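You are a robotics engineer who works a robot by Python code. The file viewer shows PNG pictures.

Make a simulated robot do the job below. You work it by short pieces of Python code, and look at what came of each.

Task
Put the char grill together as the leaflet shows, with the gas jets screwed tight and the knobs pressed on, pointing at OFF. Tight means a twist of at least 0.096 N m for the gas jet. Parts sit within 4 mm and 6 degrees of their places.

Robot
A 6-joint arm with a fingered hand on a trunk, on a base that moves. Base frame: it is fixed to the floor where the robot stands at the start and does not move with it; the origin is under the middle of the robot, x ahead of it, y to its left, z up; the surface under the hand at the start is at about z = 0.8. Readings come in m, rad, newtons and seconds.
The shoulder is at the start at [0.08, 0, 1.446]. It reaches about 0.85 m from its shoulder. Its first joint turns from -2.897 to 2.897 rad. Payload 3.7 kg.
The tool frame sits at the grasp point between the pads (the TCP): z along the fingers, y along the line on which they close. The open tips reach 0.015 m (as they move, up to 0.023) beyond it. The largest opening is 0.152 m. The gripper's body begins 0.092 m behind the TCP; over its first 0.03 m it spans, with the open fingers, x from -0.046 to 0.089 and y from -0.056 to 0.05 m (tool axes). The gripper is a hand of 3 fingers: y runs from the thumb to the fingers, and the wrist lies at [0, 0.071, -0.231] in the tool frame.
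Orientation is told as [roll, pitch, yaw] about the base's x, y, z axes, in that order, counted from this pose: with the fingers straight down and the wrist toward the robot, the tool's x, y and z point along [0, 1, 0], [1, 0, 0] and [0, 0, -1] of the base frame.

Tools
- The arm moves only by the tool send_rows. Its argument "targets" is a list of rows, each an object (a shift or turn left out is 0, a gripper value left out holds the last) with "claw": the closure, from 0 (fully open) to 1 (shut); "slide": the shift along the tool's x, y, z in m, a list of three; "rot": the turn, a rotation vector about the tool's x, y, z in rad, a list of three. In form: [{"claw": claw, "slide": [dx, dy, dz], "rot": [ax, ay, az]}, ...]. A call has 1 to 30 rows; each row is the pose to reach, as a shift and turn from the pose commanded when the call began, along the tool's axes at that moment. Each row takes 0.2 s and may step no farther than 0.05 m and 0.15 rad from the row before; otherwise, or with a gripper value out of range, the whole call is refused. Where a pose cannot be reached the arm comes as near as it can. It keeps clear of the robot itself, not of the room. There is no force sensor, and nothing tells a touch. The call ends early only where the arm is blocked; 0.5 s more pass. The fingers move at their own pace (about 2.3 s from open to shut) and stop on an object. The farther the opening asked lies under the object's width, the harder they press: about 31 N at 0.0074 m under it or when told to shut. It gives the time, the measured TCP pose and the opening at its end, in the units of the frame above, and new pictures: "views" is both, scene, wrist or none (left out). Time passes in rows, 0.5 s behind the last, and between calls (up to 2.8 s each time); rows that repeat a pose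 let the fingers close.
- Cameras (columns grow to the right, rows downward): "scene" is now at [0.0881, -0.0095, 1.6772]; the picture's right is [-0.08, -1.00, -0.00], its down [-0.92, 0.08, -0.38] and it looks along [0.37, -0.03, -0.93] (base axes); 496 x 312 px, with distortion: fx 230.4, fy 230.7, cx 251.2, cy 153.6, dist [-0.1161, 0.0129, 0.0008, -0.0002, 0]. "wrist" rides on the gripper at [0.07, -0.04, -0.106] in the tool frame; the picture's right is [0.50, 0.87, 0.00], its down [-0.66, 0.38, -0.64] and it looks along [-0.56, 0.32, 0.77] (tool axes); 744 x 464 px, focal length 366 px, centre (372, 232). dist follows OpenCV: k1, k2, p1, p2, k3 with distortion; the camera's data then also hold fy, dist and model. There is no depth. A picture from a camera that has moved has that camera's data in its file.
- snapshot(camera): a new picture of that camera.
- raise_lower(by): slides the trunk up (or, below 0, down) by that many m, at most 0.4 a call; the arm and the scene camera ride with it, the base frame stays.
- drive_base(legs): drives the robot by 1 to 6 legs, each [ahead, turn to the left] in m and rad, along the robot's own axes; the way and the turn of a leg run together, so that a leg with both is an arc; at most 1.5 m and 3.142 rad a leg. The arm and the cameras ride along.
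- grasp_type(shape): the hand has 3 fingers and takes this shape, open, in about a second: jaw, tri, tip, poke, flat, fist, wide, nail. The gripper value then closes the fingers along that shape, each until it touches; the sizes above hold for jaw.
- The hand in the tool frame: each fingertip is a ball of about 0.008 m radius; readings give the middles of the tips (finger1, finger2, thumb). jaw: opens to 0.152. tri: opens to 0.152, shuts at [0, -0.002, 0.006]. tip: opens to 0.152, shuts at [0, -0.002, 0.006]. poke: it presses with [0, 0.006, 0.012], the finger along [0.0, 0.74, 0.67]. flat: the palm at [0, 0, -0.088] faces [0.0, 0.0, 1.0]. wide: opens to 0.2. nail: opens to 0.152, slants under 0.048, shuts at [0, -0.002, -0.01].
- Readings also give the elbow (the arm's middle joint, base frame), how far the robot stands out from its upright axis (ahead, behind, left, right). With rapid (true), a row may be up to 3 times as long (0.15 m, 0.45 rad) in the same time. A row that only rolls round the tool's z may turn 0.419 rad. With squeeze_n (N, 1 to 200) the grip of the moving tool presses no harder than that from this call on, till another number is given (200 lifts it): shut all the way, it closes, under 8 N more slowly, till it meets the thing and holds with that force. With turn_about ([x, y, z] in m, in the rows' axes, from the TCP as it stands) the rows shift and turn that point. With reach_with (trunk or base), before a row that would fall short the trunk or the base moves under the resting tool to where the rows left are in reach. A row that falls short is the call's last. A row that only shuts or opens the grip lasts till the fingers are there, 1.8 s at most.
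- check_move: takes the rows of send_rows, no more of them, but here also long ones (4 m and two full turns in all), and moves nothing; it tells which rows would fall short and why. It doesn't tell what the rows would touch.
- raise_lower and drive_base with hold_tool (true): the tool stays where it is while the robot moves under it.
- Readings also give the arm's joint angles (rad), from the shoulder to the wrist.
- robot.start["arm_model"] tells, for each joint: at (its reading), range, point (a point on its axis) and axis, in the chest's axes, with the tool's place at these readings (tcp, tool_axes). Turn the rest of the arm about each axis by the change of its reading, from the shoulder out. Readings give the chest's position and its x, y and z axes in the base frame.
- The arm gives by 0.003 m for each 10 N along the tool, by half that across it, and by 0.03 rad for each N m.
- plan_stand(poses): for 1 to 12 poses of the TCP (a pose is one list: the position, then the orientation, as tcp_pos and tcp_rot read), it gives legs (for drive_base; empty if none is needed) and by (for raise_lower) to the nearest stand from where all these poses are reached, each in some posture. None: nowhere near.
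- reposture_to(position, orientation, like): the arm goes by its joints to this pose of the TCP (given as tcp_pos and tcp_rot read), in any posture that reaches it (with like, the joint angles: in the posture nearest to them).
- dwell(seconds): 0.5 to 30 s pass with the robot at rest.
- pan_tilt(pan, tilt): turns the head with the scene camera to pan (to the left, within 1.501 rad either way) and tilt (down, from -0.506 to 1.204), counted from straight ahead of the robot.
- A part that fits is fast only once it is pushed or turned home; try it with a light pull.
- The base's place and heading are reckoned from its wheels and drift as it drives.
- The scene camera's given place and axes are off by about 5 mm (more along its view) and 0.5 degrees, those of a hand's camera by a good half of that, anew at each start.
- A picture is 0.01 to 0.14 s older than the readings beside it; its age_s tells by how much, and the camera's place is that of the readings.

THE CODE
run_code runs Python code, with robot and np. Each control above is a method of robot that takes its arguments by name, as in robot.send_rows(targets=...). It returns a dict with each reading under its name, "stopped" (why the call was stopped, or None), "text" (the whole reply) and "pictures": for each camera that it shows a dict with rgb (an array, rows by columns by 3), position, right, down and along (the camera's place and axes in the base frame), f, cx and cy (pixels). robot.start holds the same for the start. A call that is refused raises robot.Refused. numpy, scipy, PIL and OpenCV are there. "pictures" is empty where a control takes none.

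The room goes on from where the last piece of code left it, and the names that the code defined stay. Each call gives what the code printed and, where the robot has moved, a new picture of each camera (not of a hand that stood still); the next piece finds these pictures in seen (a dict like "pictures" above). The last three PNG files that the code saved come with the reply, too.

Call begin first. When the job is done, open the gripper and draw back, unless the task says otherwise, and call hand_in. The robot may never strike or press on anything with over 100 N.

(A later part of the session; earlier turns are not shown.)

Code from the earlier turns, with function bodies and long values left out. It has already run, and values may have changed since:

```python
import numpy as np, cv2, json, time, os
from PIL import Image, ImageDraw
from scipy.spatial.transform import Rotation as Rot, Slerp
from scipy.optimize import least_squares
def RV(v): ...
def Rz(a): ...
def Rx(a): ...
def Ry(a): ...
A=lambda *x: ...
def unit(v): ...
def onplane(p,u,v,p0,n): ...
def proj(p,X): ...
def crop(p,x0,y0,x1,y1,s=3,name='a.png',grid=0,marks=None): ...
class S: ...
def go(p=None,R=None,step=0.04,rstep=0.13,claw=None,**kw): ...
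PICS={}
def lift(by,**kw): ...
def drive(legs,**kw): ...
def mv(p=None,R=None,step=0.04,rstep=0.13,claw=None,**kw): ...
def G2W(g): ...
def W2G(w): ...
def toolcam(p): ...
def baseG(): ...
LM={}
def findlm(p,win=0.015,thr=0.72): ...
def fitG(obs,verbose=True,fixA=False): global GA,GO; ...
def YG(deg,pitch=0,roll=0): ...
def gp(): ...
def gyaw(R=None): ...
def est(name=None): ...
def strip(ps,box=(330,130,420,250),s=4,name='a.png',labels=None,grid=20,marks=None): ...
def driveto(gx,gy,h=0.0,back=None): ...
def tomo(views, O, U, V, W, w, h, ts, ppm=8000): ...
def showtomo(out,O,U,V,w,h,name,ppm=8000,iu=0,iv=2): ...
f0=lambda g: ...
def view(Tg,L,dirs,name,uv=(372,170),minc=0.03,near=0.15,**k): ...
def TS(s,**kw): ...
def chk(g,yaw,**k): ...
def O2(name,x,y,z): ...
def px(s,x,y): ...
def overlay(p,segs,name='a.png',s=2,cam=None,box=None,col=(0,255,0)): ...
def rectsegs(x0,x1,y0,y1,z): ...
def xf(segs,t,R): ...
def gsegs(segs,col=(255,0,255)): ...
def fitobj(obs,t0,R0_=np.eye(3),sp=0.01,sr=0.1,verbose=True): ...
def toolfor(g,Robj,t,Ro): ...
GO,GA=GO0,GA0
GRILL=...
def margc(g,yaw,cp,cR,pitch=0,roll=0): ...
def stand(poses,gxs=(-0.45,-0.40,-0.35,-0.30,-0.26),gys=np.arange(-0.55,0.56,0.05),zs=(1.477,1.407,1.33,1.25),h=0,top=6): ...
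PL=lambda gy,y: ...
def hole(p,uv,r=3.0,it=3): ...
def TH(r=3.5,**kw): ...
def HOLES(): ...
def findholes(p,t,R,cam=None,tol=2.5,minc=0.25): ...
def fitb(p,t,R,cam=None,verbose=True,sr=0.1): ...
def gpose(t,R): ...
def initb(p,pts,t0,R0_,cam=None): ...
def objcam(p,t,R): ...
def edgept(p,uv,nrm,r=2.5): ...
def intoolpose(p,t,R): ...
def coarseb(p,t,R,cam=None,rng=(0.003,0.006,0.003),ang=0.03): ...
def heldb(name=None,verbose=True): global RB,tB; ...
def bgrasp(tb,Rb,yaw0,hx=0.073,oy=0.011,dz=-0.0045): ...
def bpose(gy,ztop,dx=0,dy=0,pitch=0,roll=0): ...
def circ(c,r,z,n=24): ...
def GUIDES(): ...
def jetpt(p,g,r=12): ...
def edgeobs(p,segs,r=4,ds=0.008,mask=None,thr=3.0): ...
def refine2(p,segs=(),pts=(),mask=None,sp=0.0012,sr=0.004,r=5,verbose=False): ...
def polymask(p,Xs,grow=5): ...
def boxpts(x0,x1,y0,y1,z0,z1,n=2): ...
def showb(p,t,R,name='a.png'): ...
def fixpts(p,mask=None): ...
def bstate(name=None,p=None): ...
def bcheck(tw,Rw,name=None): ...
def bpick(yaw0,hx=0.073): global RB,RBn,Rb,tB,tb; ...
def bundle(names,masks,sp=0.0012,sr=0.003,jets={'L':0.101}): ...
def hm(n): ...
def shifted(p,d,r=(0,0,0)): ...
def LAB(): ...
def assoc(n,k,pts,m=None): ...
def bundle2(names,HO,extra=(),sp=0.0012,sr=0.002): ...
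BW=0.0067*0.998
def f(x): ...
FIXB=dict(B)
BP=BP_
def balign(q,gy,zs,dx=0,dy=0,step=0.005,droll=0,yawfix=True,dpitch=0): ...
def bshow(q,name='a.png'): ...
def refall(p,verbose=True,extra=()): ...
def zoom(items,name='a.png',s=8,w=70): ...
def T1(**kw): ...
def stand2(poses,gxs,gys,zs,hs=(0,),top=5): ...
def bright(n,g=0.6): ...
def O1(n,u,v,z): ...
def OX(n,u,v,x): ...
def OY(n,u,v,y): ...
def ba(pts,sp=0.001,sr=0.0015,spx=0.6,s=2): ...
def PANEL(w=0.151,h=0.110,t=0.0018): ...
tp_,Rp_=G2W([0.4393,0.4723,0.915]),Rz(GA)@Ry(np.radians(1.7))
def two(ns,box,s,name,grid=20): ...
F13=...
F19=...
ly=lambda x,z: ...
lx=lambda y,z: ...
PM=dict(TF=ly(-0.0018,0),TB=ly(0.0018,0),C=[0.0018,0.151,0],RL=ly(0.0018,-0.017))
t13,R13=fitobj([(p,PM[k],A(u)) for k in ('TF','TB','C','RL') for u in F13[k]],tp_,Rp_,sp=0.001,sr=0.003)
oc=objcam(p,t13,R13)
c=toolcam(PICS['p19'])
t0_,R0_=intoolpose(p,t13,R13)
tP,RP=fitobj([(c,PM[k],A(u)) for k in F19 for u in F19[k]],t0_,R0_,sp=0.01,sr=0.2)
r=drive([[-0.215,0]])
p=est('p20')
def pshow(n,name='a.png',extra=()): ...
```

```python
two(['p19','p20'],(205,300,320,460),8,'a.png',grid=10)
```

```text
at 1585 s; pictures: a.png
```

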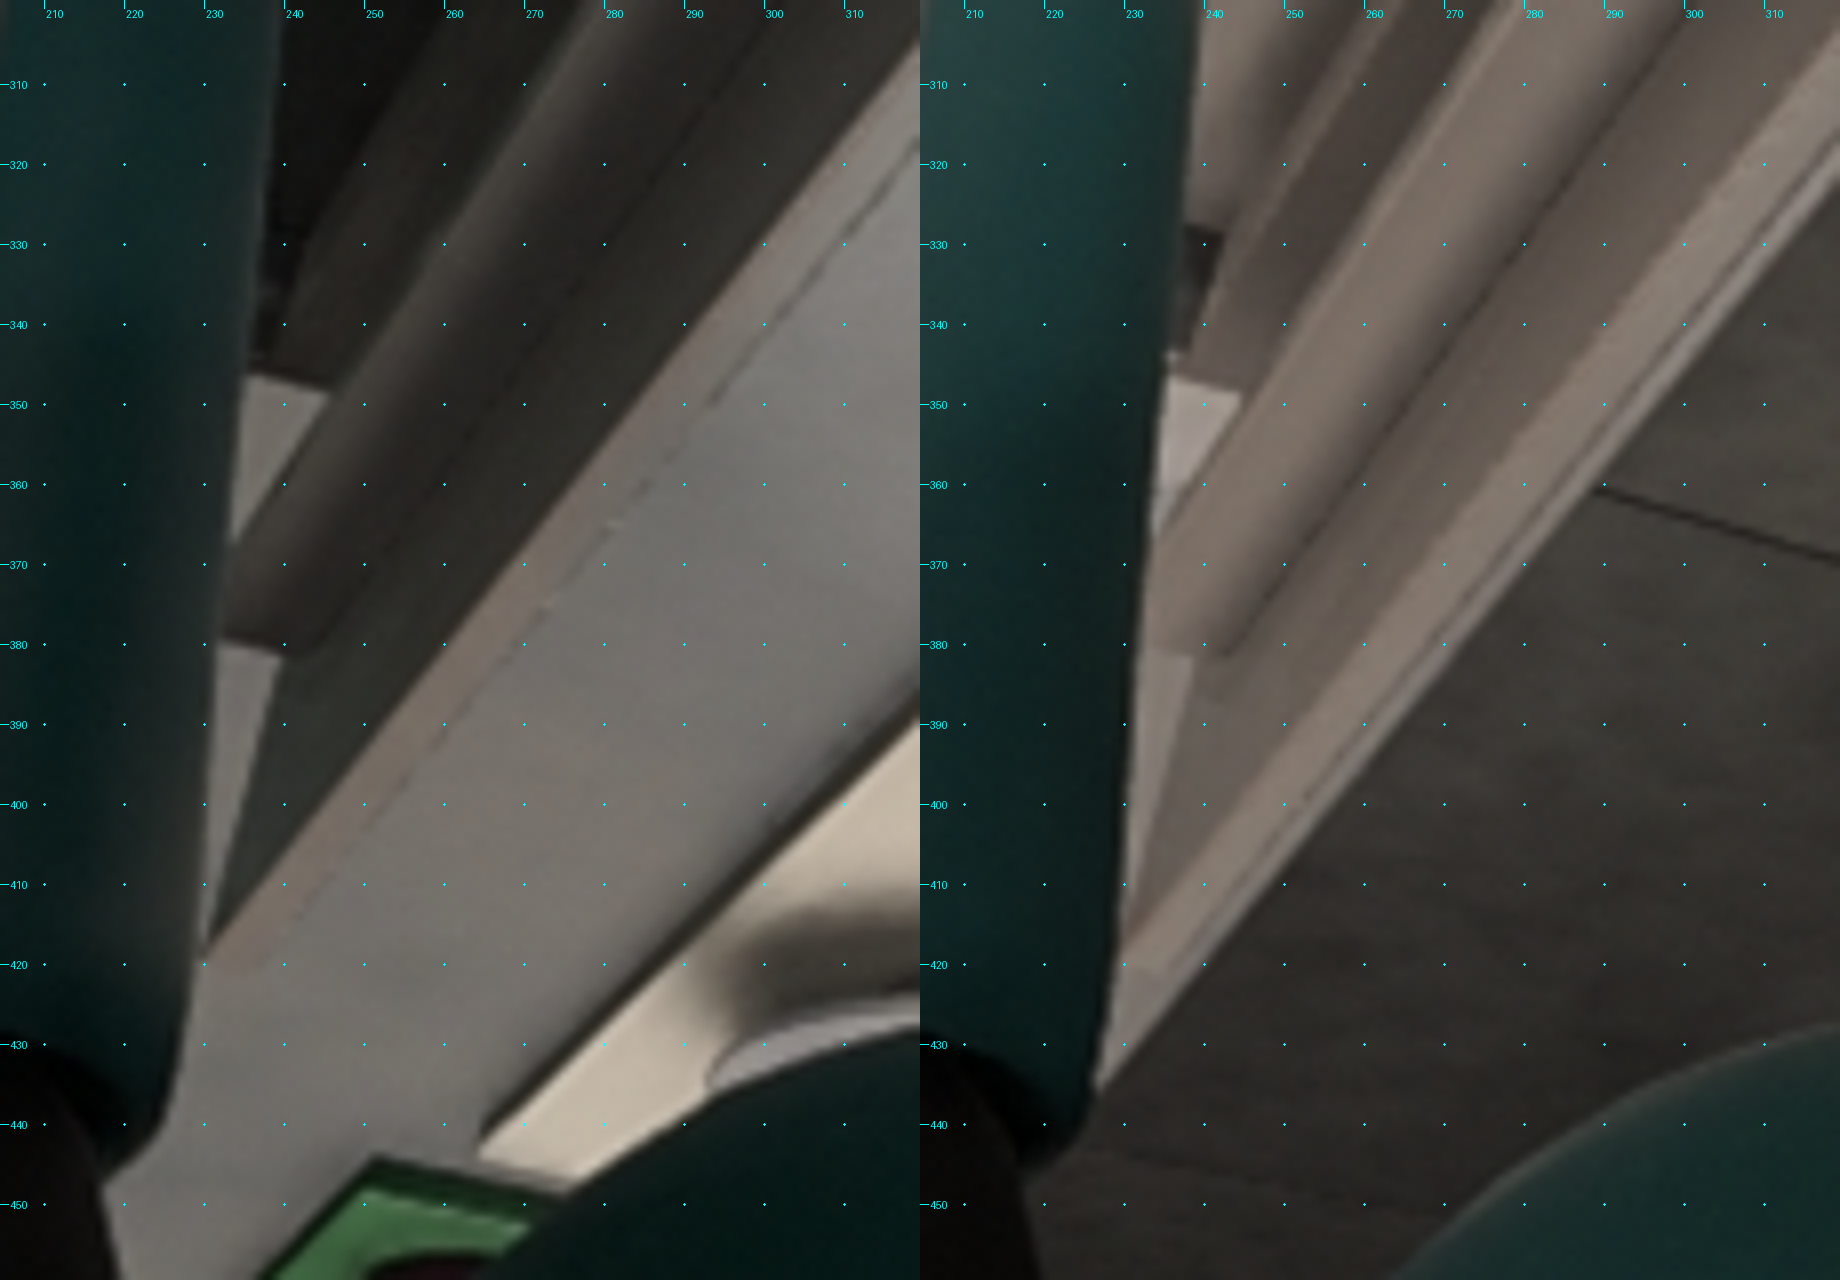

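```python
mv(G2W([-0.01,0.39,1.06]),YG(180,0),step=0.015)
h=baseG()[2]
r=drive([[0,float(-np.pi/2-h)]],hold_tool=True);print(r.get('stopped'),baseG(),gp(),gyaw(),S.w)
```

```text
base [-0.0833 -0.0187 -1.388 ] None
None [-0.4566  0.2009 -1.5955] [  -4.1  380.4 1060.5] 178.5734780819124 0.0102
at 1600 s; pictures: scene, wrist
```

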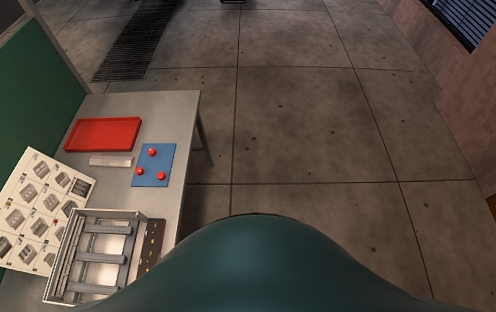

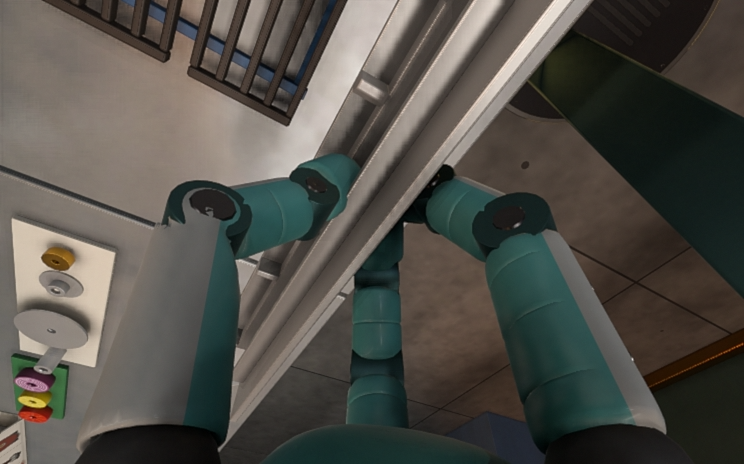

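```python
r=drive([[0.44,0]]);print(r.get('stopped'),baseG(),gp(),gyaw(),S.w)
h=baseG()[2]
r=drive([[0,float(0.2-h)]],hold_tool=True);print(r.get('stopped'),baseG(),gp(),gyaw(),S.w)
p=est('p21');pshow('p21',extra=gsegs(GRILL+LAB()));print(findlm(p,0.025))
```

```text
base [-0.0027 -0.4579 -1.38  ] None
None [-0.4682 -0.2455 -1.5875] [ -16.3  -62.6 1060.7] 178.974548538504 0.0102
base [-0.0033 -0.4522  0.469 ] None
None [-0.4676 -0.2398  0.2615] [ -27.8  -34.6 1059.1] -177.2439300136326 0.0102
{}
at 1618 s; pictures: scene, wrist, a.png
```

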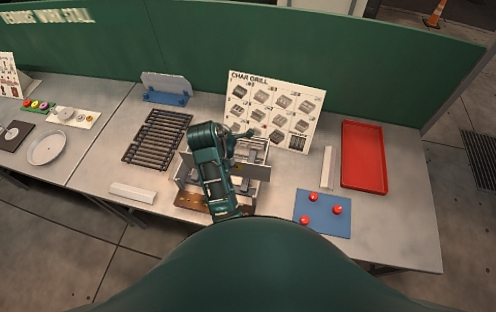

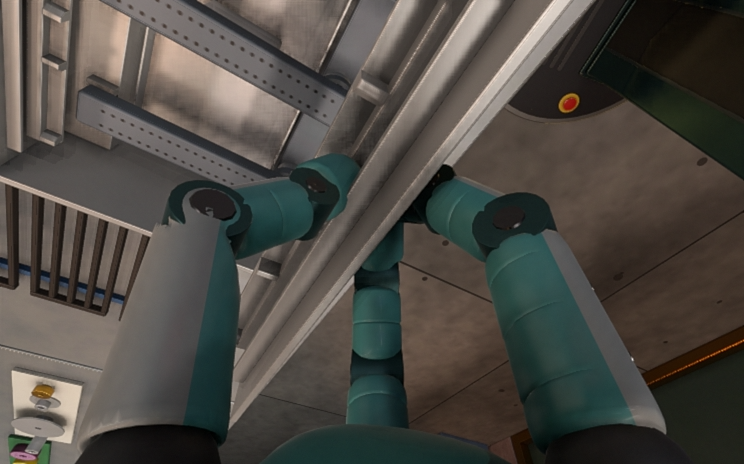

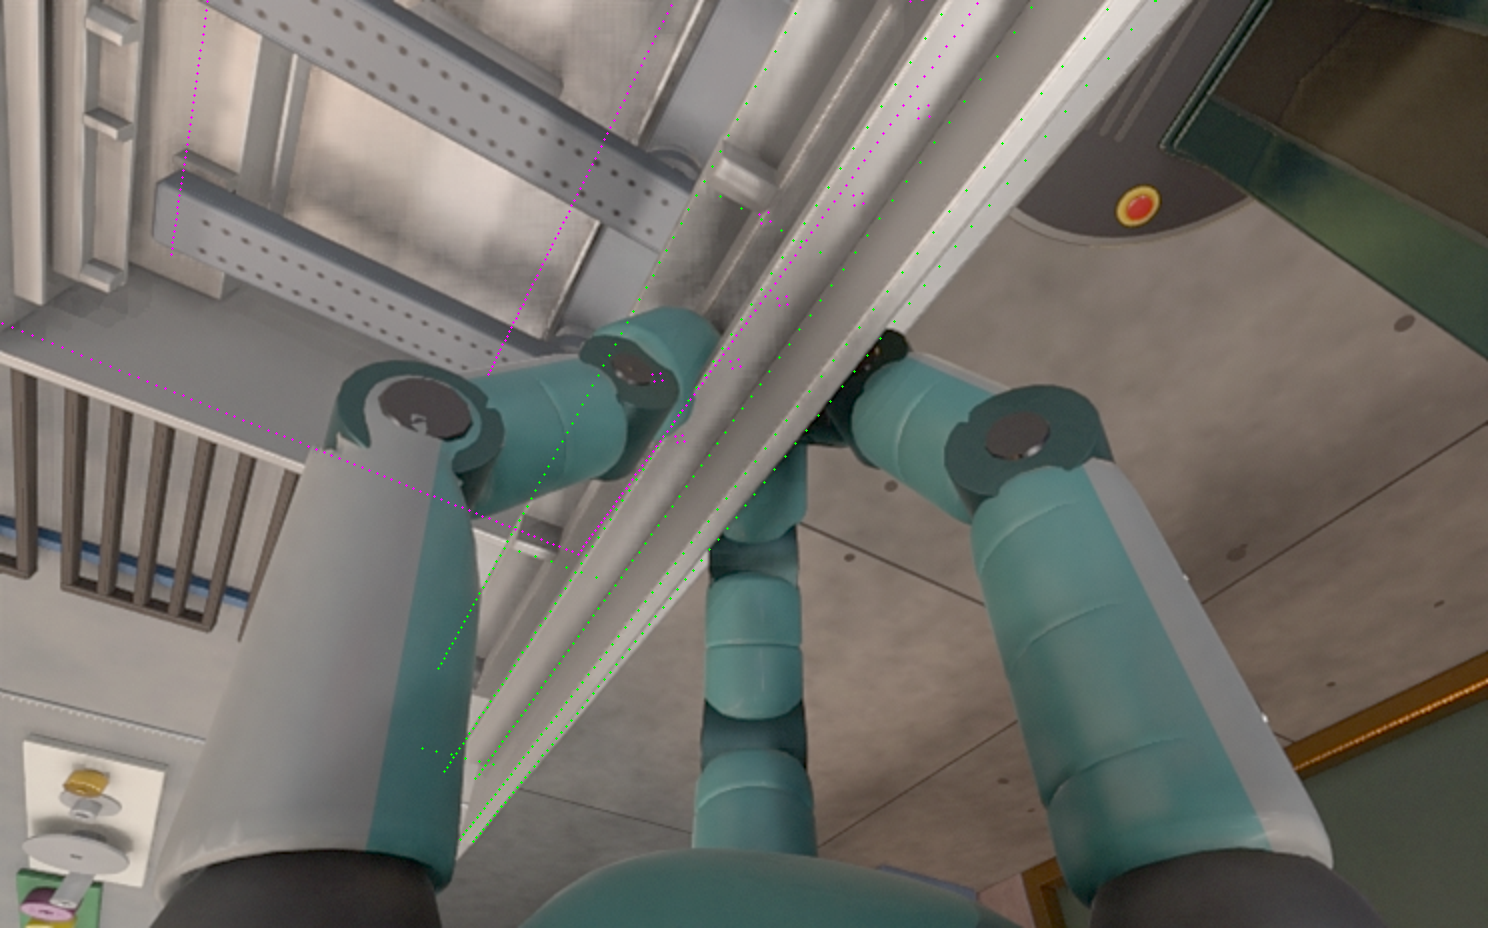

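```python
def hp(k,i,s): g,Rg=FIXB[k];return g+Rg@A(i*BP,s*BW,0)
p=PICS['p21']
fitG([(p,hp('M',0,-1),px(2,667,203)),(p,hp('M',0,1),px(2,651,232)),(p,hp('L',21,-1),px(2,205,223)),(p,hp('L',21,1),px(2,198,243))])
def pmask(p): return polymask(p,p['tp']+(tP+np.r_[boxpts(-0.002,0.022,-0.151,0.151,-0.05,0)][:,[0,1,2]]@RP.T)@p['tR'].T) if False else polymask(p,p['tp']+(tP+np.array([[x,y,z] for x in (-0.002,0.022) for y in np.linspace(-.151,.151,12) for z in (0,-0.05)])@RP.T)@p['tR'].T)
def locb(*ps,mask=None):
    obs=[]
    for p in ps:
        m=None if mask is None else mask(p)
        obs+=[(p,W2G(X),u) for X,u in fixpts(p,m)]+[(p,LM[k],uv) for k,(uv,s) in findlm(p,0.005,0.8).items()]
    fitG(obs)
locb(p,mask=pmask);print(baseG(),gp(),gyaw())
mv(G2W([0.06,0.0,1.06]),YG(180),step=0.015,rstep=0.04)
p=est('p22');locb(p,mask=pmask);pshow('p22',extra=gsegs(GRILL+LAB()))
```

```text
G shift mm [-18.79   4.38] deg 0.48 n 4 rms px 1.35
G shift mm [0.89 0.27] deg 0.97 n 12 rms px 0.18
[-0.4572 -0.2366  0.2362] [ -12.3  -42.6 1059.1] -178.69182958620144
G shift mm [ 0.17 -0.48] deg 0.05 n 18 rms px 0.39
at 1620 s; pictures: scene, wrist, a.png
```

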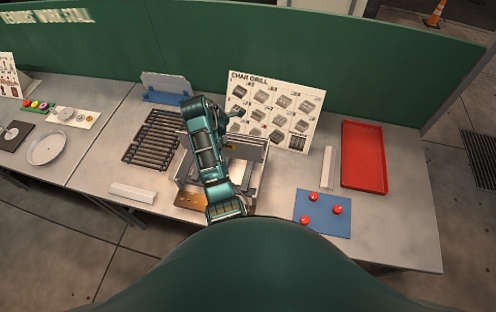

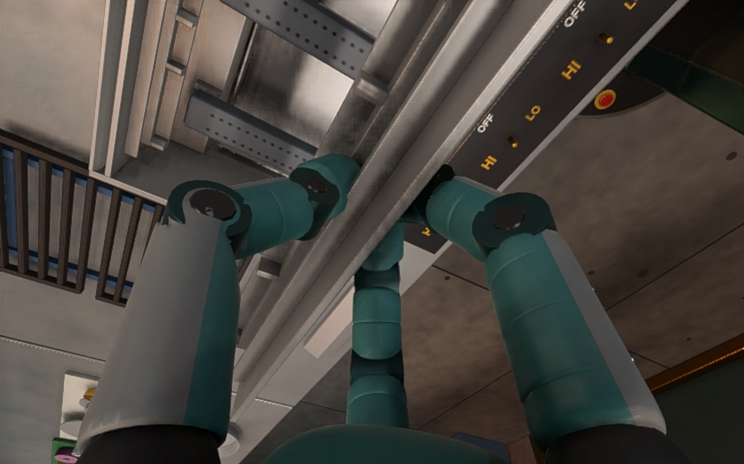

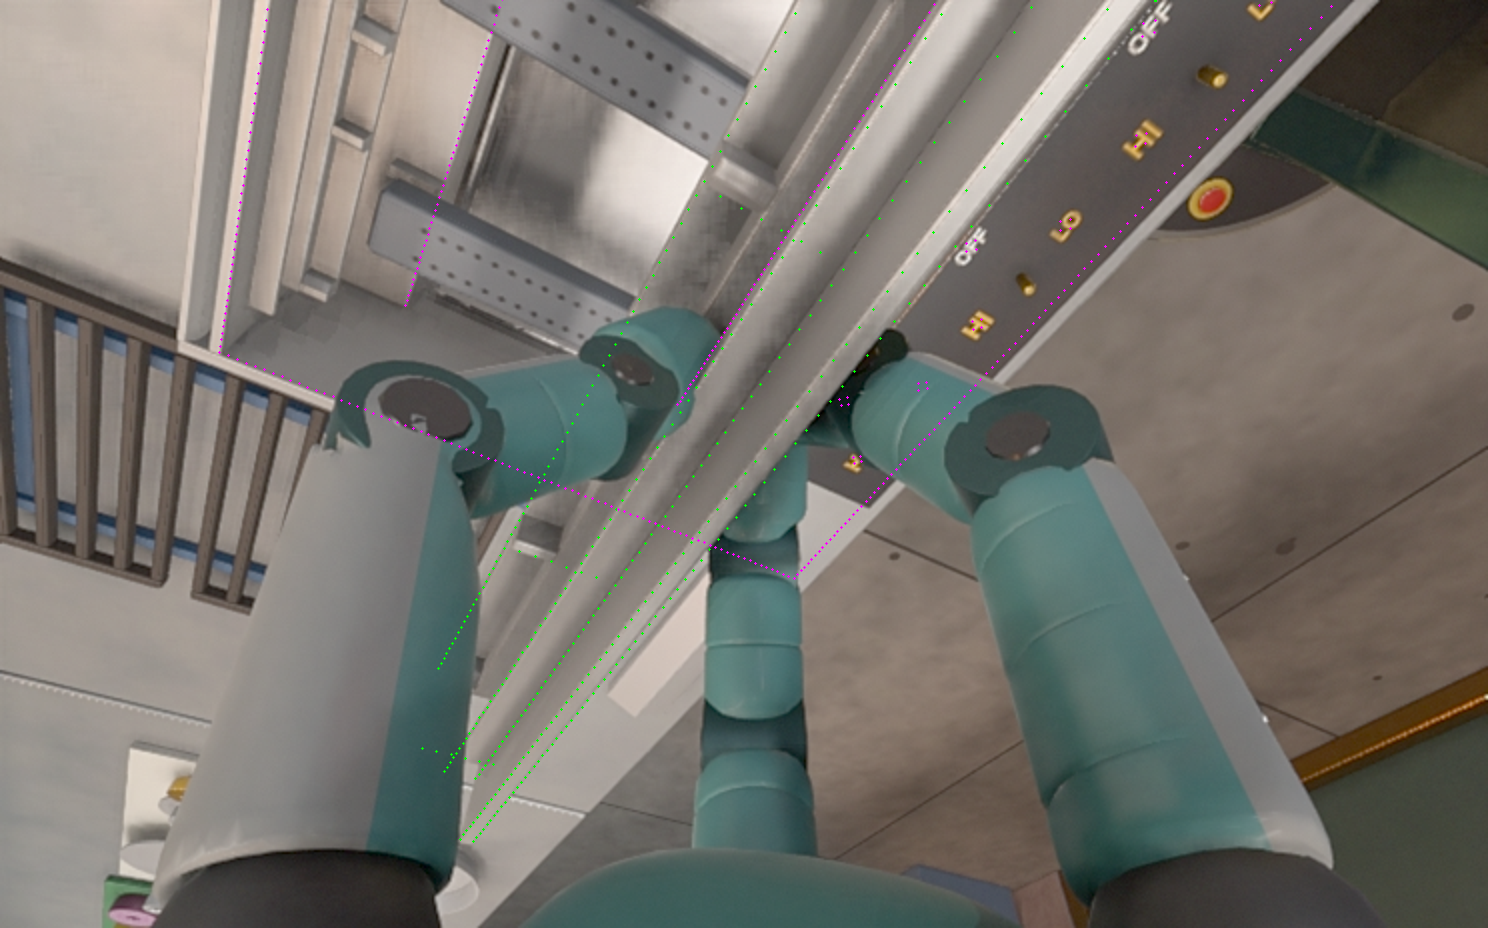

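```python
def trackobj(p,segs,t,R,pivot,cam=None,r=(3,2,1.5),sp=0.0015,sr=0.05,mask=None,ds=0.004,thr=1.2):
    cam=toolcam(p) if cam is None else cam;cam=dict(cam);cam['rgb']=p['rgb'];t0,R0_=A(t),R;x=np.zeros(6)
    def pose(x):
        Rn=RV(x[3:])@R0_;return t0+R0_@pivot+x[:3]-Rn@pivot,Rn
    for rr in r:
        t,R=pose(x);E=edgeobs(cam,xf(segs,t,R),rr+0.5,ds=ds,mask=mask,thr=thr)
        Xo=np.array([R.T@(e[0]-t) for e in E]);U=np.array([e[1] for e in E]);N=np.array([e[2] for e in E])
        def f(x):
            t,R=pose(x);return np.r_[((proj(cam,t+Xo@R.T)-U)*N).sum(1)/0.5,x[:3]/sp,x[3:]/sr]
        s=least_squares(f,x,x_scale=0.001,loss='soft_l1');x=s.x
    t,R=pose(x);trackobj.info=(len(E),float(np.median(np.abs(s.fun[:-6]))*0.5));trackobj.E=E;return t,R
yG1,yG2,yLE=PM['G1'][0][1],PM['G2'][0][1],PM['LE'][0][1]
PSEG=[([0.0018,-.07,0],[0.0018,.148,0]),([PM['RO'][0][0],-.06,-.048],[PM['RO'][0][0],.11,-.048]),([PM['GL'][0][0],-.065,-.017],[PM['GL'][0][0],.135,-.017]),
 ([0.0018,.151,-0.002],[0.0018,.151,-0.018])]
for yy in (yG1,yG2): PSEG+=[([0.0125,yy,-.035],[0.0165,yy,-.035]),([0.0165,yy,-.035],[0.0205,yy,-.035])]*3
PIV=A(0,0,-0.028)
RPn=YG(180).T@Rz(GA)
for n in ('p13','p14','p19','p20','p21','p22'):
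    t,R=trackobj(PICS[n],PSEG,*((t0_,R0_) if n=='p13' else (tP,RP)),PIV);print(n,trackobj.info,(t*1000).round(1),np.degrees(Rot.from_matrix(RPn.T@R).as_euler('xyz')).round(2),'bottom',((t+R@A(0,0,-.11))*1000).round(1))
print('manual p13',(t0_*1000).round(1),np.degrees(Rot.from_matrix(RPn.T@R0_).as_euler('xyz')).round(2),((t0_+R0_@A(0,0,-.11))*1000).round(1))
print('manual p19',(tP*1000).round(1),np.degrees(Rot.from_matrix(RPn.T@RP).as_euler('xyz')).round(2),((tP+RP@A(0,0,-.11))*1000).round(1))
I=Image.fromarray(PICS['p22b']['rgb']).resize((1488,928),Image.BICUBIC);d=ImageDraw.Draw(I)
for e in trackobj.E: u=(e[1]+.5)*2-.5;d.ellipse([u[0]-1,u[1]-1,u[0]+1,u[1]+1],fill=(255,0,0))
I.save('a.png')
```

```text
p13 (98, 0.13186826417539224) [ -3.   -8.4 -22.9] [-0.85  2.45 -0.16] bottom [-1.4 -3.6 87. ]
p14 (82, 0.09967807458535338) [  0.5  -4.3 -25. ] [ 1.58  1.42 -1.11] bottom [-2.5 -1.6 84.9]
p19 (84, 0.03549838325736715) [ -0.7  -2.4 -21.9] [-0.16 -0.91 -0.39] bottom [-0.4 -4.1 88.1]
p20 (118, 0.20536252444174757) [ -0.   -2.3 -20.9] [ 0.26 -2.41 -0.54] bottom [-0.5 -7.  89. ]
p21 (116, 0.2228945594326563) [  0.1  -2.4 -20.6] [ 0.61 -1.96 -0.54] bottom [-1.  -6.1 89.3]
p22 (115, 0.281687314072592) [  0.1  -2.3 -20.5] [ 0.58 -2.33 -0.52] bottom [-1.  -6.8 89.4]
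manual p13 [  0.8  -8.9 -23.8] [-0.45  2.57 -0.21] [ 1.6 -4.  86.1]
manual p19 [ -0.3  -2.3 -21.7] [-0.06 -1.75 -0.42] [-0.2 -5.6 88.2]
at 1620 s; pictures: a.png
```

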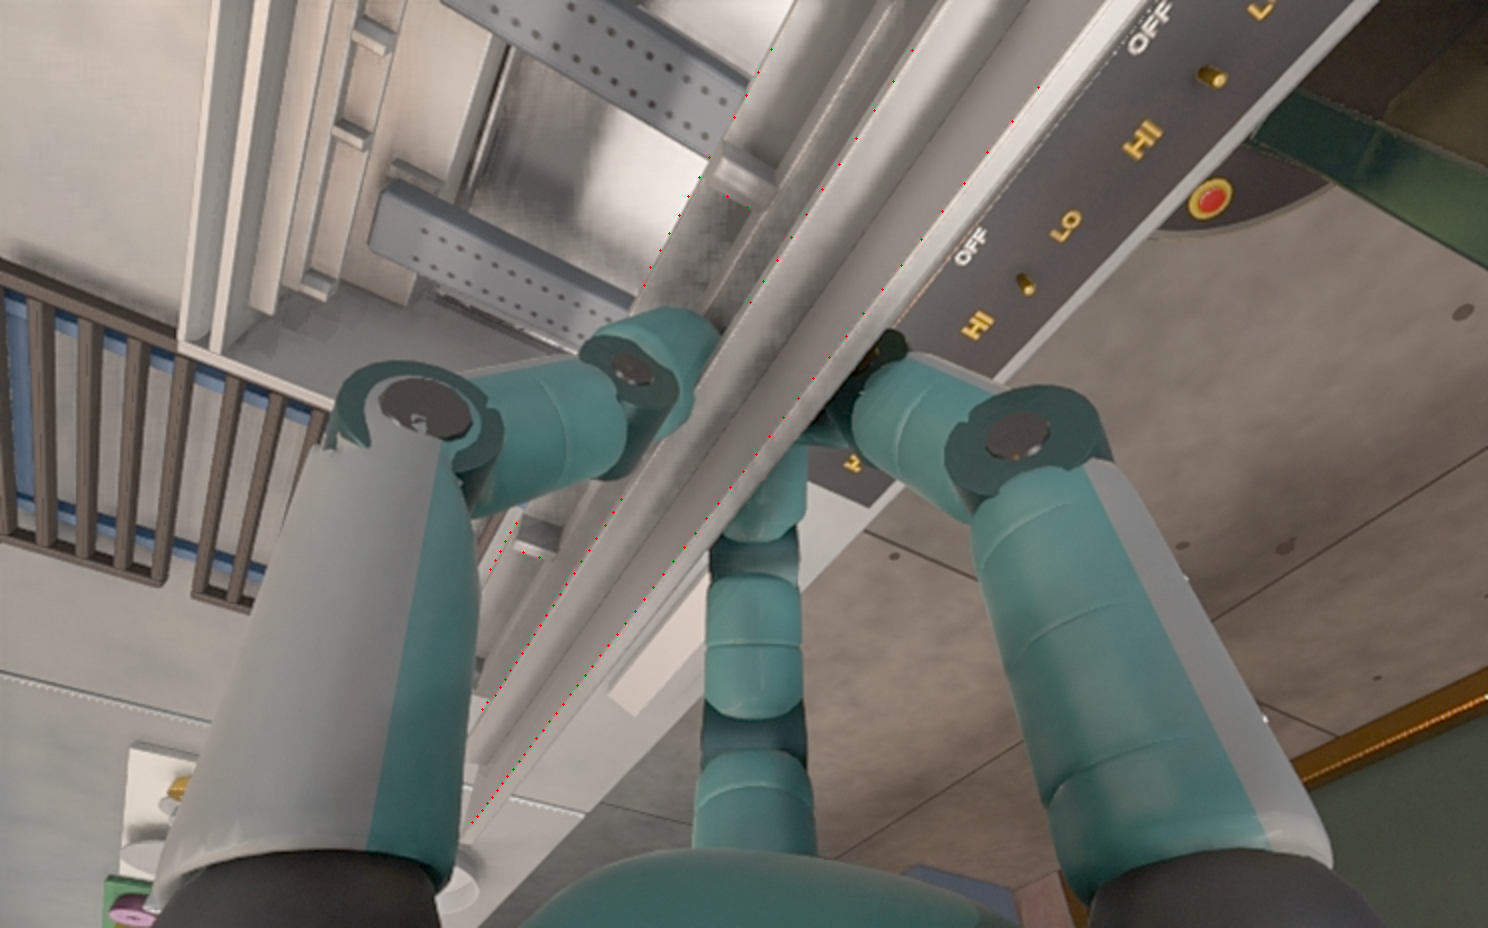

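```python
tP=tP+A(0,-0.0001,0.0003)
tREF,RREF=trackobj(PICS['p22'],PSEG,tP,RP,PIV);tTR,RTR=tREF,RREF
HW=0.1514;BL=A(0,0.151,-0.11);BR=A(0,-0.1518,-0.11);BC=(BL+BR)/2
def pstate(name=None):
    global tTR,RTR
    p=est(name);m=pmask(p)
    lab=[(G2W(LM[k]),uv) for k,(uv,s) in findlm(p,0.005,0.8).items()]
    q=refine2(p,(),pts=lab+fixpts(p,m),sr=0.002)
    tTR,RTR=trackobj(p,PSEG,tTR,RTR,PIV,r=(4,2,1.5),sp=0.0007)
    D=RTR@RREF.T;t=tTR+D@(tP-tREF);R=D@RP;q['t'],q['R']=t,R
    Rw=q['tR']@R;tw=q['tp']+q['tR']@t;q['tw'],q['Rw']=tw,Rw
    print('BL',(W2G(tw+Rw@BL)*1000).round(1),'BR',(W2G(tw+Rw@BR)*1000).round(1),'rpy',gpose(tw,Rw)[1],'| in hand',np.degrees(Rot.from_matrix(RREF.T@RTR).as_euler('xyz')).round(2),((tTR+RTR@PIV-tREF-RREF@PIV)*1000).round(1),'n',q['nlm'][0],'shift',((W2G(q['tp'])-W2G(p['tp']))*1000).round(1),'tool-cmd',((W2G(q['tp'])-W2G(S.pc))*1000).round(1))
    if name: PICS[name]=q
    return q
def pto(anchor,g,roll=0,pitch=0,yaw=0,**k):
    Ro=Rz(GA+np.radians(yaw))@Ry(np.radians(pitch))@Rx(np.radians(roll));P,R=toolfor(g,Ro,tP+RP@anchor,RP);go(P,R,**k);return P,R
P,R=toolfor([-0.039,0.1488,0.95],Rz(GA)@Rx(np.radians(-2.5)),tP+RP@BL,RP);mv(P,R,step=0.015,rstep=0.03)
q=pstate('p23');S.pc=q['tp'].copy();S.Rc=q['tR'].copy()
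pto(BL,[-0.039,0.1488,0.939],-2.5,step=0.005);q=pstate('p24');pshow('p24',extra=gsegs(GRILL+LAB()))
```

```text
BL [-39.1 149.1 944.7] BR [ -37.8 -153.1  963.3] rpy [-3.53 -1.21  0.31] | in hand [-0.96 -1.38  0.43] [-0.5  0.4  2.6] n 12 shift [ 1.2 -0.5 -0.1] tool-cmd [-0.7  1.5 -0.2]
BL [-37.7 147.  932.6] BR [ -34.2 -155.3  950.3] rpy [-3.36 -1.63  0.76] | in hand [-0.83 -1.53  0.42] [-0.6  0.4  2.9] n 11 shift [ 1.3  0.1 -1.1] tool-cmd [ 1.2 -1.  -1.4]
at 1623 s; pictures: scene, wrist, a.png
```

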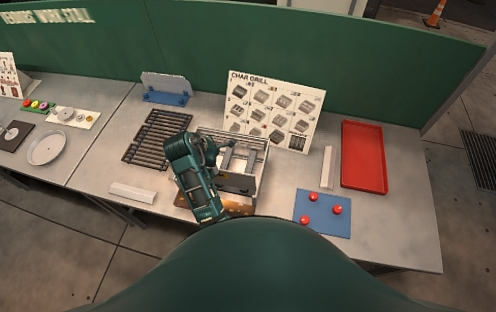

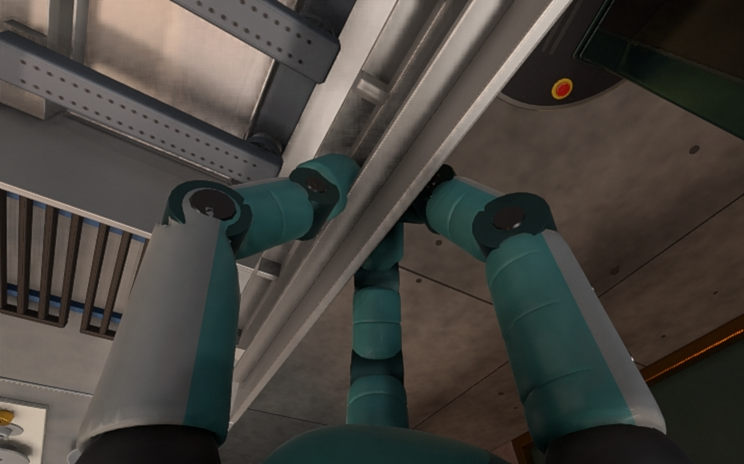

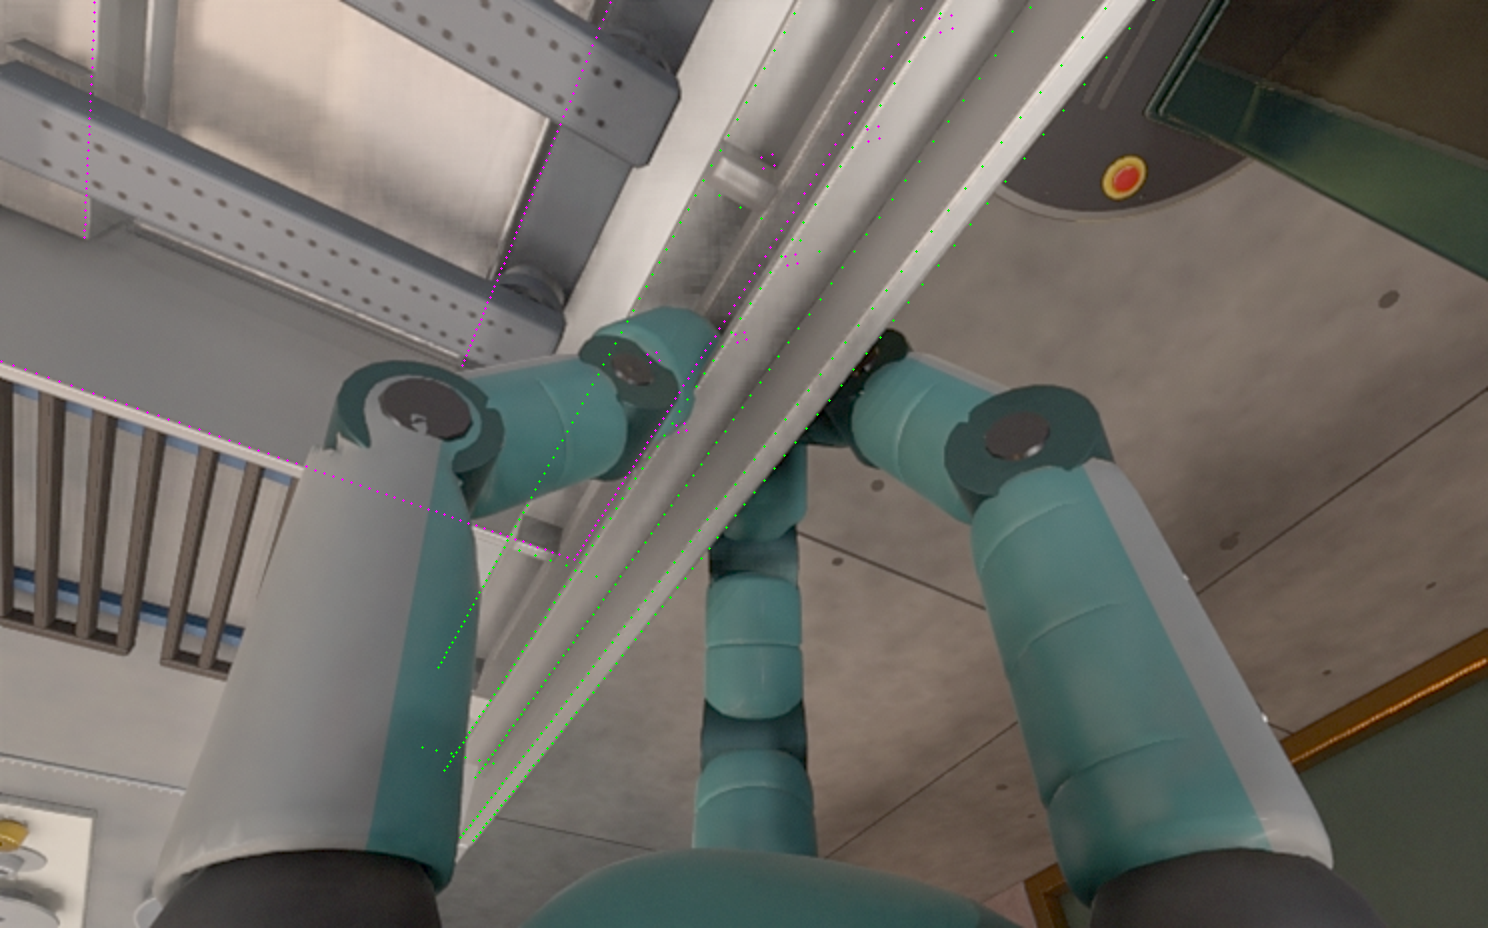

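```python
def patchshift(a,b,uv,w=12,r=8):
    ga,gb=[cv2.cvtColor(x['rgb'],cv2.COLOR_RGB2GRAY).astype(np.float32) for x in (a,b)];u,v=uv;s=4
    T=cv2.resize(ga[v-w:v+w+1,u-w:u+w+1],None,fx=s,fy=s,interpolation=cv2.INTER_CUBIC);W=cv2.resize(gb[v-w-r:v+w+r+1,u-w-r:u+w+r+1],None,fx=s,fy=s,interpolation=cv2.INTER_CUBIC)
    m=cv2.matchTemplate(W,T,cv2.TM_CCOEFF_NORMED);j,i=np.unravel_index(m.argmax(),m.shape);return (i/s-r,j/s-r,round(float(m.max()),2))
def lineoff(p,a,b,r=7):
    g=cv2.cvtColor(p['rgb'],cv2.COLOR_RGB2GRAY).astype(np.float32);a,b=A(a),A(b);tn=unit(b-a);n=A(-tn[1],tn[0]);n*=np.sign(n[0]);s=np.arange(-r,r+.01,0.1);X=np.linspace(a,b,25)[:,None]+s[None,:,None]*n
    pr=cv2.remap(g,X[...,0].astype(np.float32),X[...,1].astype(np.float32),cv2.INTER_CUBIC).mean(0);d=np.convolve(np.gradient(pr),np.ones(9)/9,'same');return round(float(s[np.argmax(d[5:-5])+5]),1)
def pstate(name=None,ref='p24'):
    p=est(name);m=pmask(p)
    lab=[(G2W(LM[k]),uv) for k,(uv,s) in findlm(p,0.005,0.8).items()]
    q=refine2(p,(),pts=lab+fixpts(p,m),sr=0.002)
    Rw=q['tR']@RP;tw=q['tp']+q['tR']@tP;q['tw'],q['Rw']=tw,Rw
    print('BL',(W2G(tw+Rw@BL)*1000).round(1),'BR',(W2G(tw+Rw@BR)*1000).round(1),'rpy',gpose(tw,Rw)[1],'n',q['nlm'][0],'tool-cmd',((W2G(q['tp'])-W2G(S.pc))*1000).round(1))
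    print('    G1',patchshift(PICS[ref],p,(375,90),11),'G2',patchshift(PICS[ref],p,(271,271),8),'TB near/far',lineoff(p,(550,8),(520,47)),lineoff(p,(280,352),(250,392),4),'thumb',(S.tips[2]*1000).round(1))
    if name: PICS[name]=q
    return q
for n in ('p19','p20','p22','p23','p24'): print(n,patchshift(PICS['p24'],PICS[n],(375,90),11),patchshift(PICS['p24'],PICS[n],(271,271),8),lineoff(PICS[n],(550,8),(520,47)),lineoff(PICS[n],(280,352),(250,392),4))
q=pstate();S.pc=q['tp'].copy();S.Rc=q['tR'].copy()
pto(BL,[-0.0385,0.1488,0.927],-2.5,step=0.003);q=pstate('p25')
```

```text
p19 (np.float64(-8.0), np.float64(-4.25), 0.76) (np.float64(-1.5), np.float64(-0.75), 0.86) 0.4 1.3
p20 (np.float64(1.0), np.float64(1.0), 0.97) (np.float64(0.75), np.float64(0.0), 0.99) -1.6 0.6
p22 (np.float64(-1.75), np.float64(-1.0), 0.98) (np.float64(-2.5), np.float64(-1.0), 0.99) -3.0 0.8
p23 (np.float64(0.0), np.float64(0.0), 1.0) (np.float64(0.0), np.float64(0.0), 1.0) -3.1 0.7
p24 (np.float64(0.0), np.float64(0.0), 1.0) (np.float64(0.0), np.float64(0.0), 1.0) -3.3 0.9
BL [-38.4 147.8 937.6] BR [ -36.8 -154.7  950.9] rpy [-2.53 -0.12  0.3 ] n 11 tool-cmd [ 1.2 -1.  -1.4]
    G1 (np.float64(0.0), np.float64(0.0), 1.0) G2 (np.float64(0.0), np.float64(0.0), 1.0) TB near/far -3.3 0.8 thumb [  0.5 -16.1   6.6]
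BL [-38.1 149.5 927.5] BR [ -38.8 -153.   941.4] rpy [-2.63 -0.03 -0.14] n 11 tool-cmd [0.  0.9 0.8]
    G1 (np.float64(0.0), np.float64(0.0), 1.0) G2 (np.float64(0.0), np.float64(0.0), 1.0) TB near/far -3.2 0.8 thumb [  0.5 -16.1   6.6]
at 1624 s; pictures: scene, wrist
```

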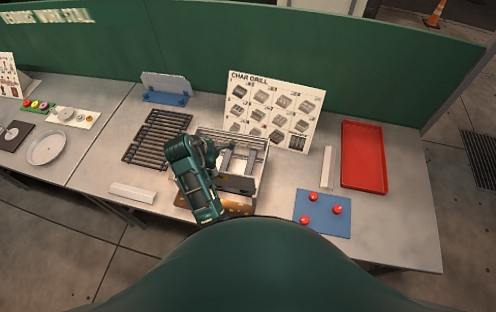

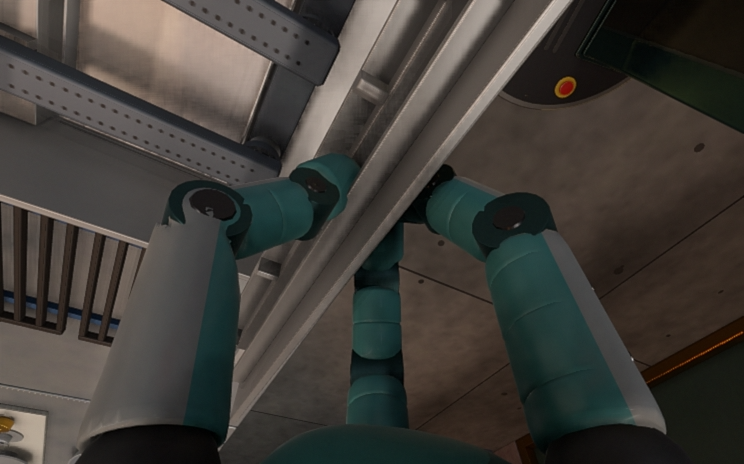

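```python
for gy in (0.1508,0.1523,0.1538):
    pto(BL,[-0.0385,gy,0.927],-2.5,step=0.002);q=pstate('p26')
    a=patchshift(PICS['p24'],q,(271,271),8)
    if abs(a[0])+abs(a[1])>0.6: break
```

```text
BL [-38.9 150.4 927.2] BR [ -39.8 -152.1  940.8] rpy [-2.57 -0.01 -0.17] n 13 tool-cmd [-0.9 -0.3  0.4]
    G1 (np.float64(0.0), np.float64(0.0), 0.99) G2 (np.float64(0.0), np.float64(0.0), 1.0) TB near/far -3.2 0.8 thumb [  0.5 -16.1   6.6]
BL [-38.8 152.3 927. ] BR [ -39.7 -150.2  940.8] rpy [-2.62 -0.02 -0.18] n 13 tool-cmd [-0.8  0.2  0.3]
    G1 (np.float64(0.0), np.float64(0.0), 1.0) G2 (np.float64(0.0), np.float64(0.0), 1.0) TB near/far -3.2 0.8 thumb [  0.5 -16.1   6.6]
BL [-38.9 152.7 927.7] BR [ -40.2 -149.8  941.6] rpy [-2.62 -0.01 -0.24] n 13 tool-cmd [-1.  -0.9  1. ]
    G1 (np.float64(-0.25), np.float64(0.0), 0.99) G2 (np.float64(-0.75), np.float64(-1.0), 0.99) TB near/far -2.1 0.2 thumb [  0.5 -16.1   6.6]
at 1626 s; pictures: scene, wrist
```

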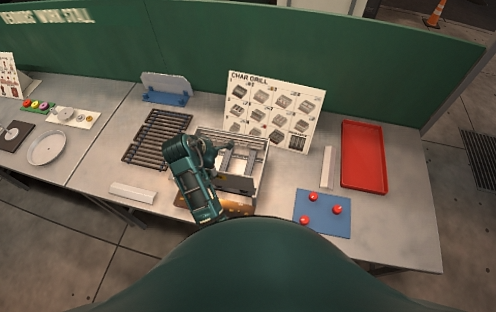

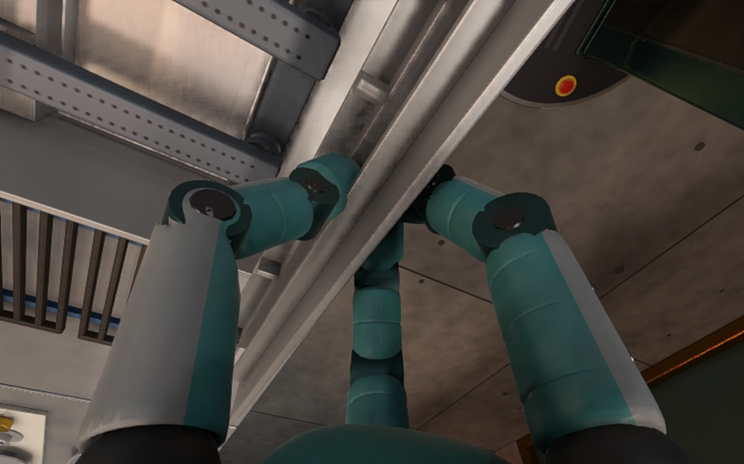

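```python
PICS['p27']=q
pto(BL,[-0.0385,0.1522,0.927],-1.4,step=0.002,rstep=0.01);q=pstate(ref='p27')
pto(BL,[-0.0385,0.1521,0.926],0.3,step=0.002,rstep=0.008);q=pstate(ref='p27')
pto(BL,[-0.0385,0.1519,0.920],0.3,step=0.002);q=pstate('p28',ref='p27')
```

```text
BL [-38.2 151.8 927.1] BR [ -39.5 -150.9  934.5] rpy [-1.4   0.13 -0.24] n 13 tool-cmd [-0.1 -0.4  0.1]
    G1 (np.float64(0.25), np.float64(0.0), 0.99) G2 (np.float64(0.0), np.float64(0.5), 0.99) TB near/far -3.0 0.7 thumb [  0.5 -16.1   6.6]
BL [-37.7 152.4 926.9] BR [ -38.7 -150.4  926.3] rpy [ 0.11 -0.11 -0.2 ] n 13 tool-cmd [0.1 0.6 1.4]
    G1 (np.float64(0.25), np.float64(0.0), 0.99) G2 (np.float64(0.25), np.float64(0.75), 0.99) TB near/far -3.2 0.8 thumb [  0.5 -16.1   6.6]
BL [-38.9 152.1 919.1] BR [ -39.9 -150.7  918.7] rpy [ 0.08 -0.1  -0.19] n 13 tool-cmd [-1.   0.6 -0.3]
    G1 (np.float64(0.25), np.float64(0.0), 0.99) G2 (np.float64(0.25), np.float64(0.75), 0.99) TB near/far -3.2 0.8 thumb [  0.5 -16.1   6.6]
at 1629 s; pictures: scene, wrist
```

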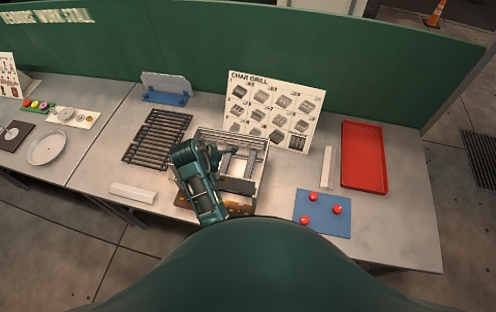

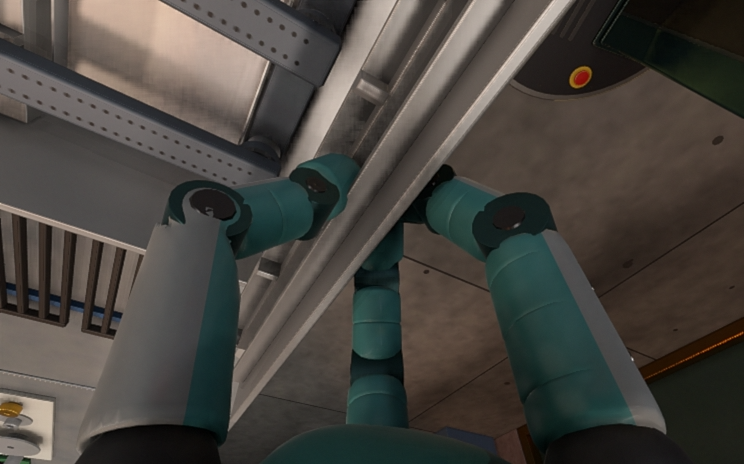

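```python
for gx in (-0.0405,-0.042,-0.0435,-0.045,-0.0465):
    pto(BL,[gx,0.1512,0.920],0.3,yaw=0.15,step=0.002);q=pstate('p29',ref='p28')
    if abs(lineoff(q,(550,8),(520,47))+3.2)>0.8 or abs(lineoff(q,(280,352),(250,392),4)-0.8)>0.5: break
```

```text
BL [-40.1 151.  920. ] BR [ -41.1 -151.8  919.6] rpy [ 0.07 -0.11 -0.19] n 13 tool-cmd [-0.7  0.1  0.6]
    G1 (np.float64(0.0), np.float64(0.0), 0.99) G2 (np.float64(0.25), np.float64(0.0), 1.0) TB near/far -3.1 0.8 thumb [  0.5 -16.1   6.6]
BL [-40.6 151.2 920.8] BR [ -41.6 -151.6  920.4] rpy [ 0.08 -0.13 -0.2 ] n 13 tool-cmd [0.3 0.4 1.4]
    G1 (np.float64(0.0), np.float64(0.0), 1.0) G2 (np.float64(0.0), np.float64(0.0), 1.0) TB near/far -3.2 0.8 thumb [  0.5 -16.1   6.6]
BL [-42.5 150.8 920.1] BR [ -43.5 -152.   919.6] rpy [ 0.09 -0.12 -0.18] n 13 tool-cmd [-0.1 -0.1  0.7]
    G1 (np.float64(0.0), np.float64(0.0), 1.0) G2 (np.float64(0.25), np.float64(0.0), 1.0) TB near/far -3.1 0.8 thumb [  0.5 -16.1   6.6]
BL [-43.9 150.6 920. ] BR [ -45.  -152.2  919.6] rpy [ 0.09 -0.14 -0.2 ] n 12 tool-cmd [-0.1 -0.2  0.6]
    G1 (np.float64(0.25), np.float64(0.0), 1.0) G2 (np.float64(0.0), np.float64(0.0), 1.0) TB near/far -2.5 0.5 thumb [  0.5 -16.1   6.6]
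BL [-44.5 150.4 920. ] BR [ -45.9 -152.4  919.5] rpy [ 0.11 -0.27 -0.28] n 12 tool-cmd [ 0.5 -0.5  0.5]
    G1 (np.float64(0.75), np.float64(0.25), 0.99) G2 (np.float64(-0.5), np.float64(0.25), 0.99) TB near/far -2.1 0.9 thumb [  0.5 -16.1   6.6]
at 1632 s; pictures: scene, wrist
```

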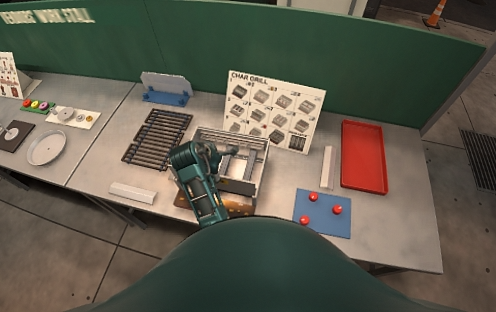

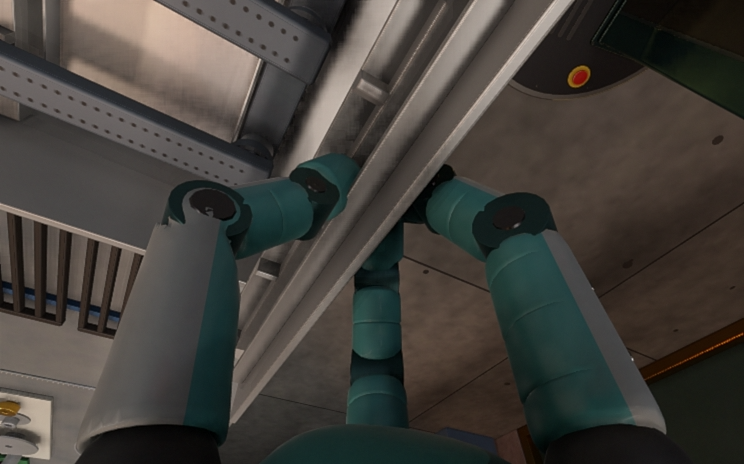

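```python
PICS['p30']=q
for z in (0.915,0.911,0.907):
    pto(BL,[-0.0458,0.1512,z],0.3,yaw=0.2,step=0.002);q=pstate('p31',ref='p30')
    a=patchshift(PICS['p30'],q,(271,271),8)
    if abs(a[0])+abs(a[1])>2.5 or (q['tp'][2]-S.pc[2])>0.0025: break
```

```text
BL [-45.1 151.8 916.7] BR [ -44.4 -151.   913.8] rpy [0.56 0.05 0.12] n 12 tool-cmd [0.6 0.2 1. ]
    G1 (np.float64(0.5), np.float64(0.25), 1.0) G2 (np.float64(-0.75), np.float64(-1.0), 1.0) TB near/far -0.0 -0.7 thumb [  0.5 -16.1   6.6]
BL [-45.  151.6 912.1] BR [ -45.3 -151.2  910.2] rpy [ 0.35 -0.1  -0.05] n 12 tool-cmd [-0.1  0.3  0.9]
    G1 (np.float64(0.0), np.float64(-0.25), 0.99) G2 (np.float64(-0.75), np.float64(0.0), 1.0) TB near/far -1.6 0.3 thumb [  0.5 -16.1   6.6]
BL [-44.9 152.  909.1] BR [ -45.2 -150.8  906.9] rpy [ 0.41  0.08 -0.07] n 13 tool-cmd [0.3 0.6 1.8]
    G1 (np.float64(0.0), np.float64(-0.25), 0.99) G2 (np.float64(-0.5), np.float64(0.0), 0.99) TB near/far -1.6 0.3 thumb [  0.5 -16.1   6.6]
at 1634 s; pictures: scene, wrist
```

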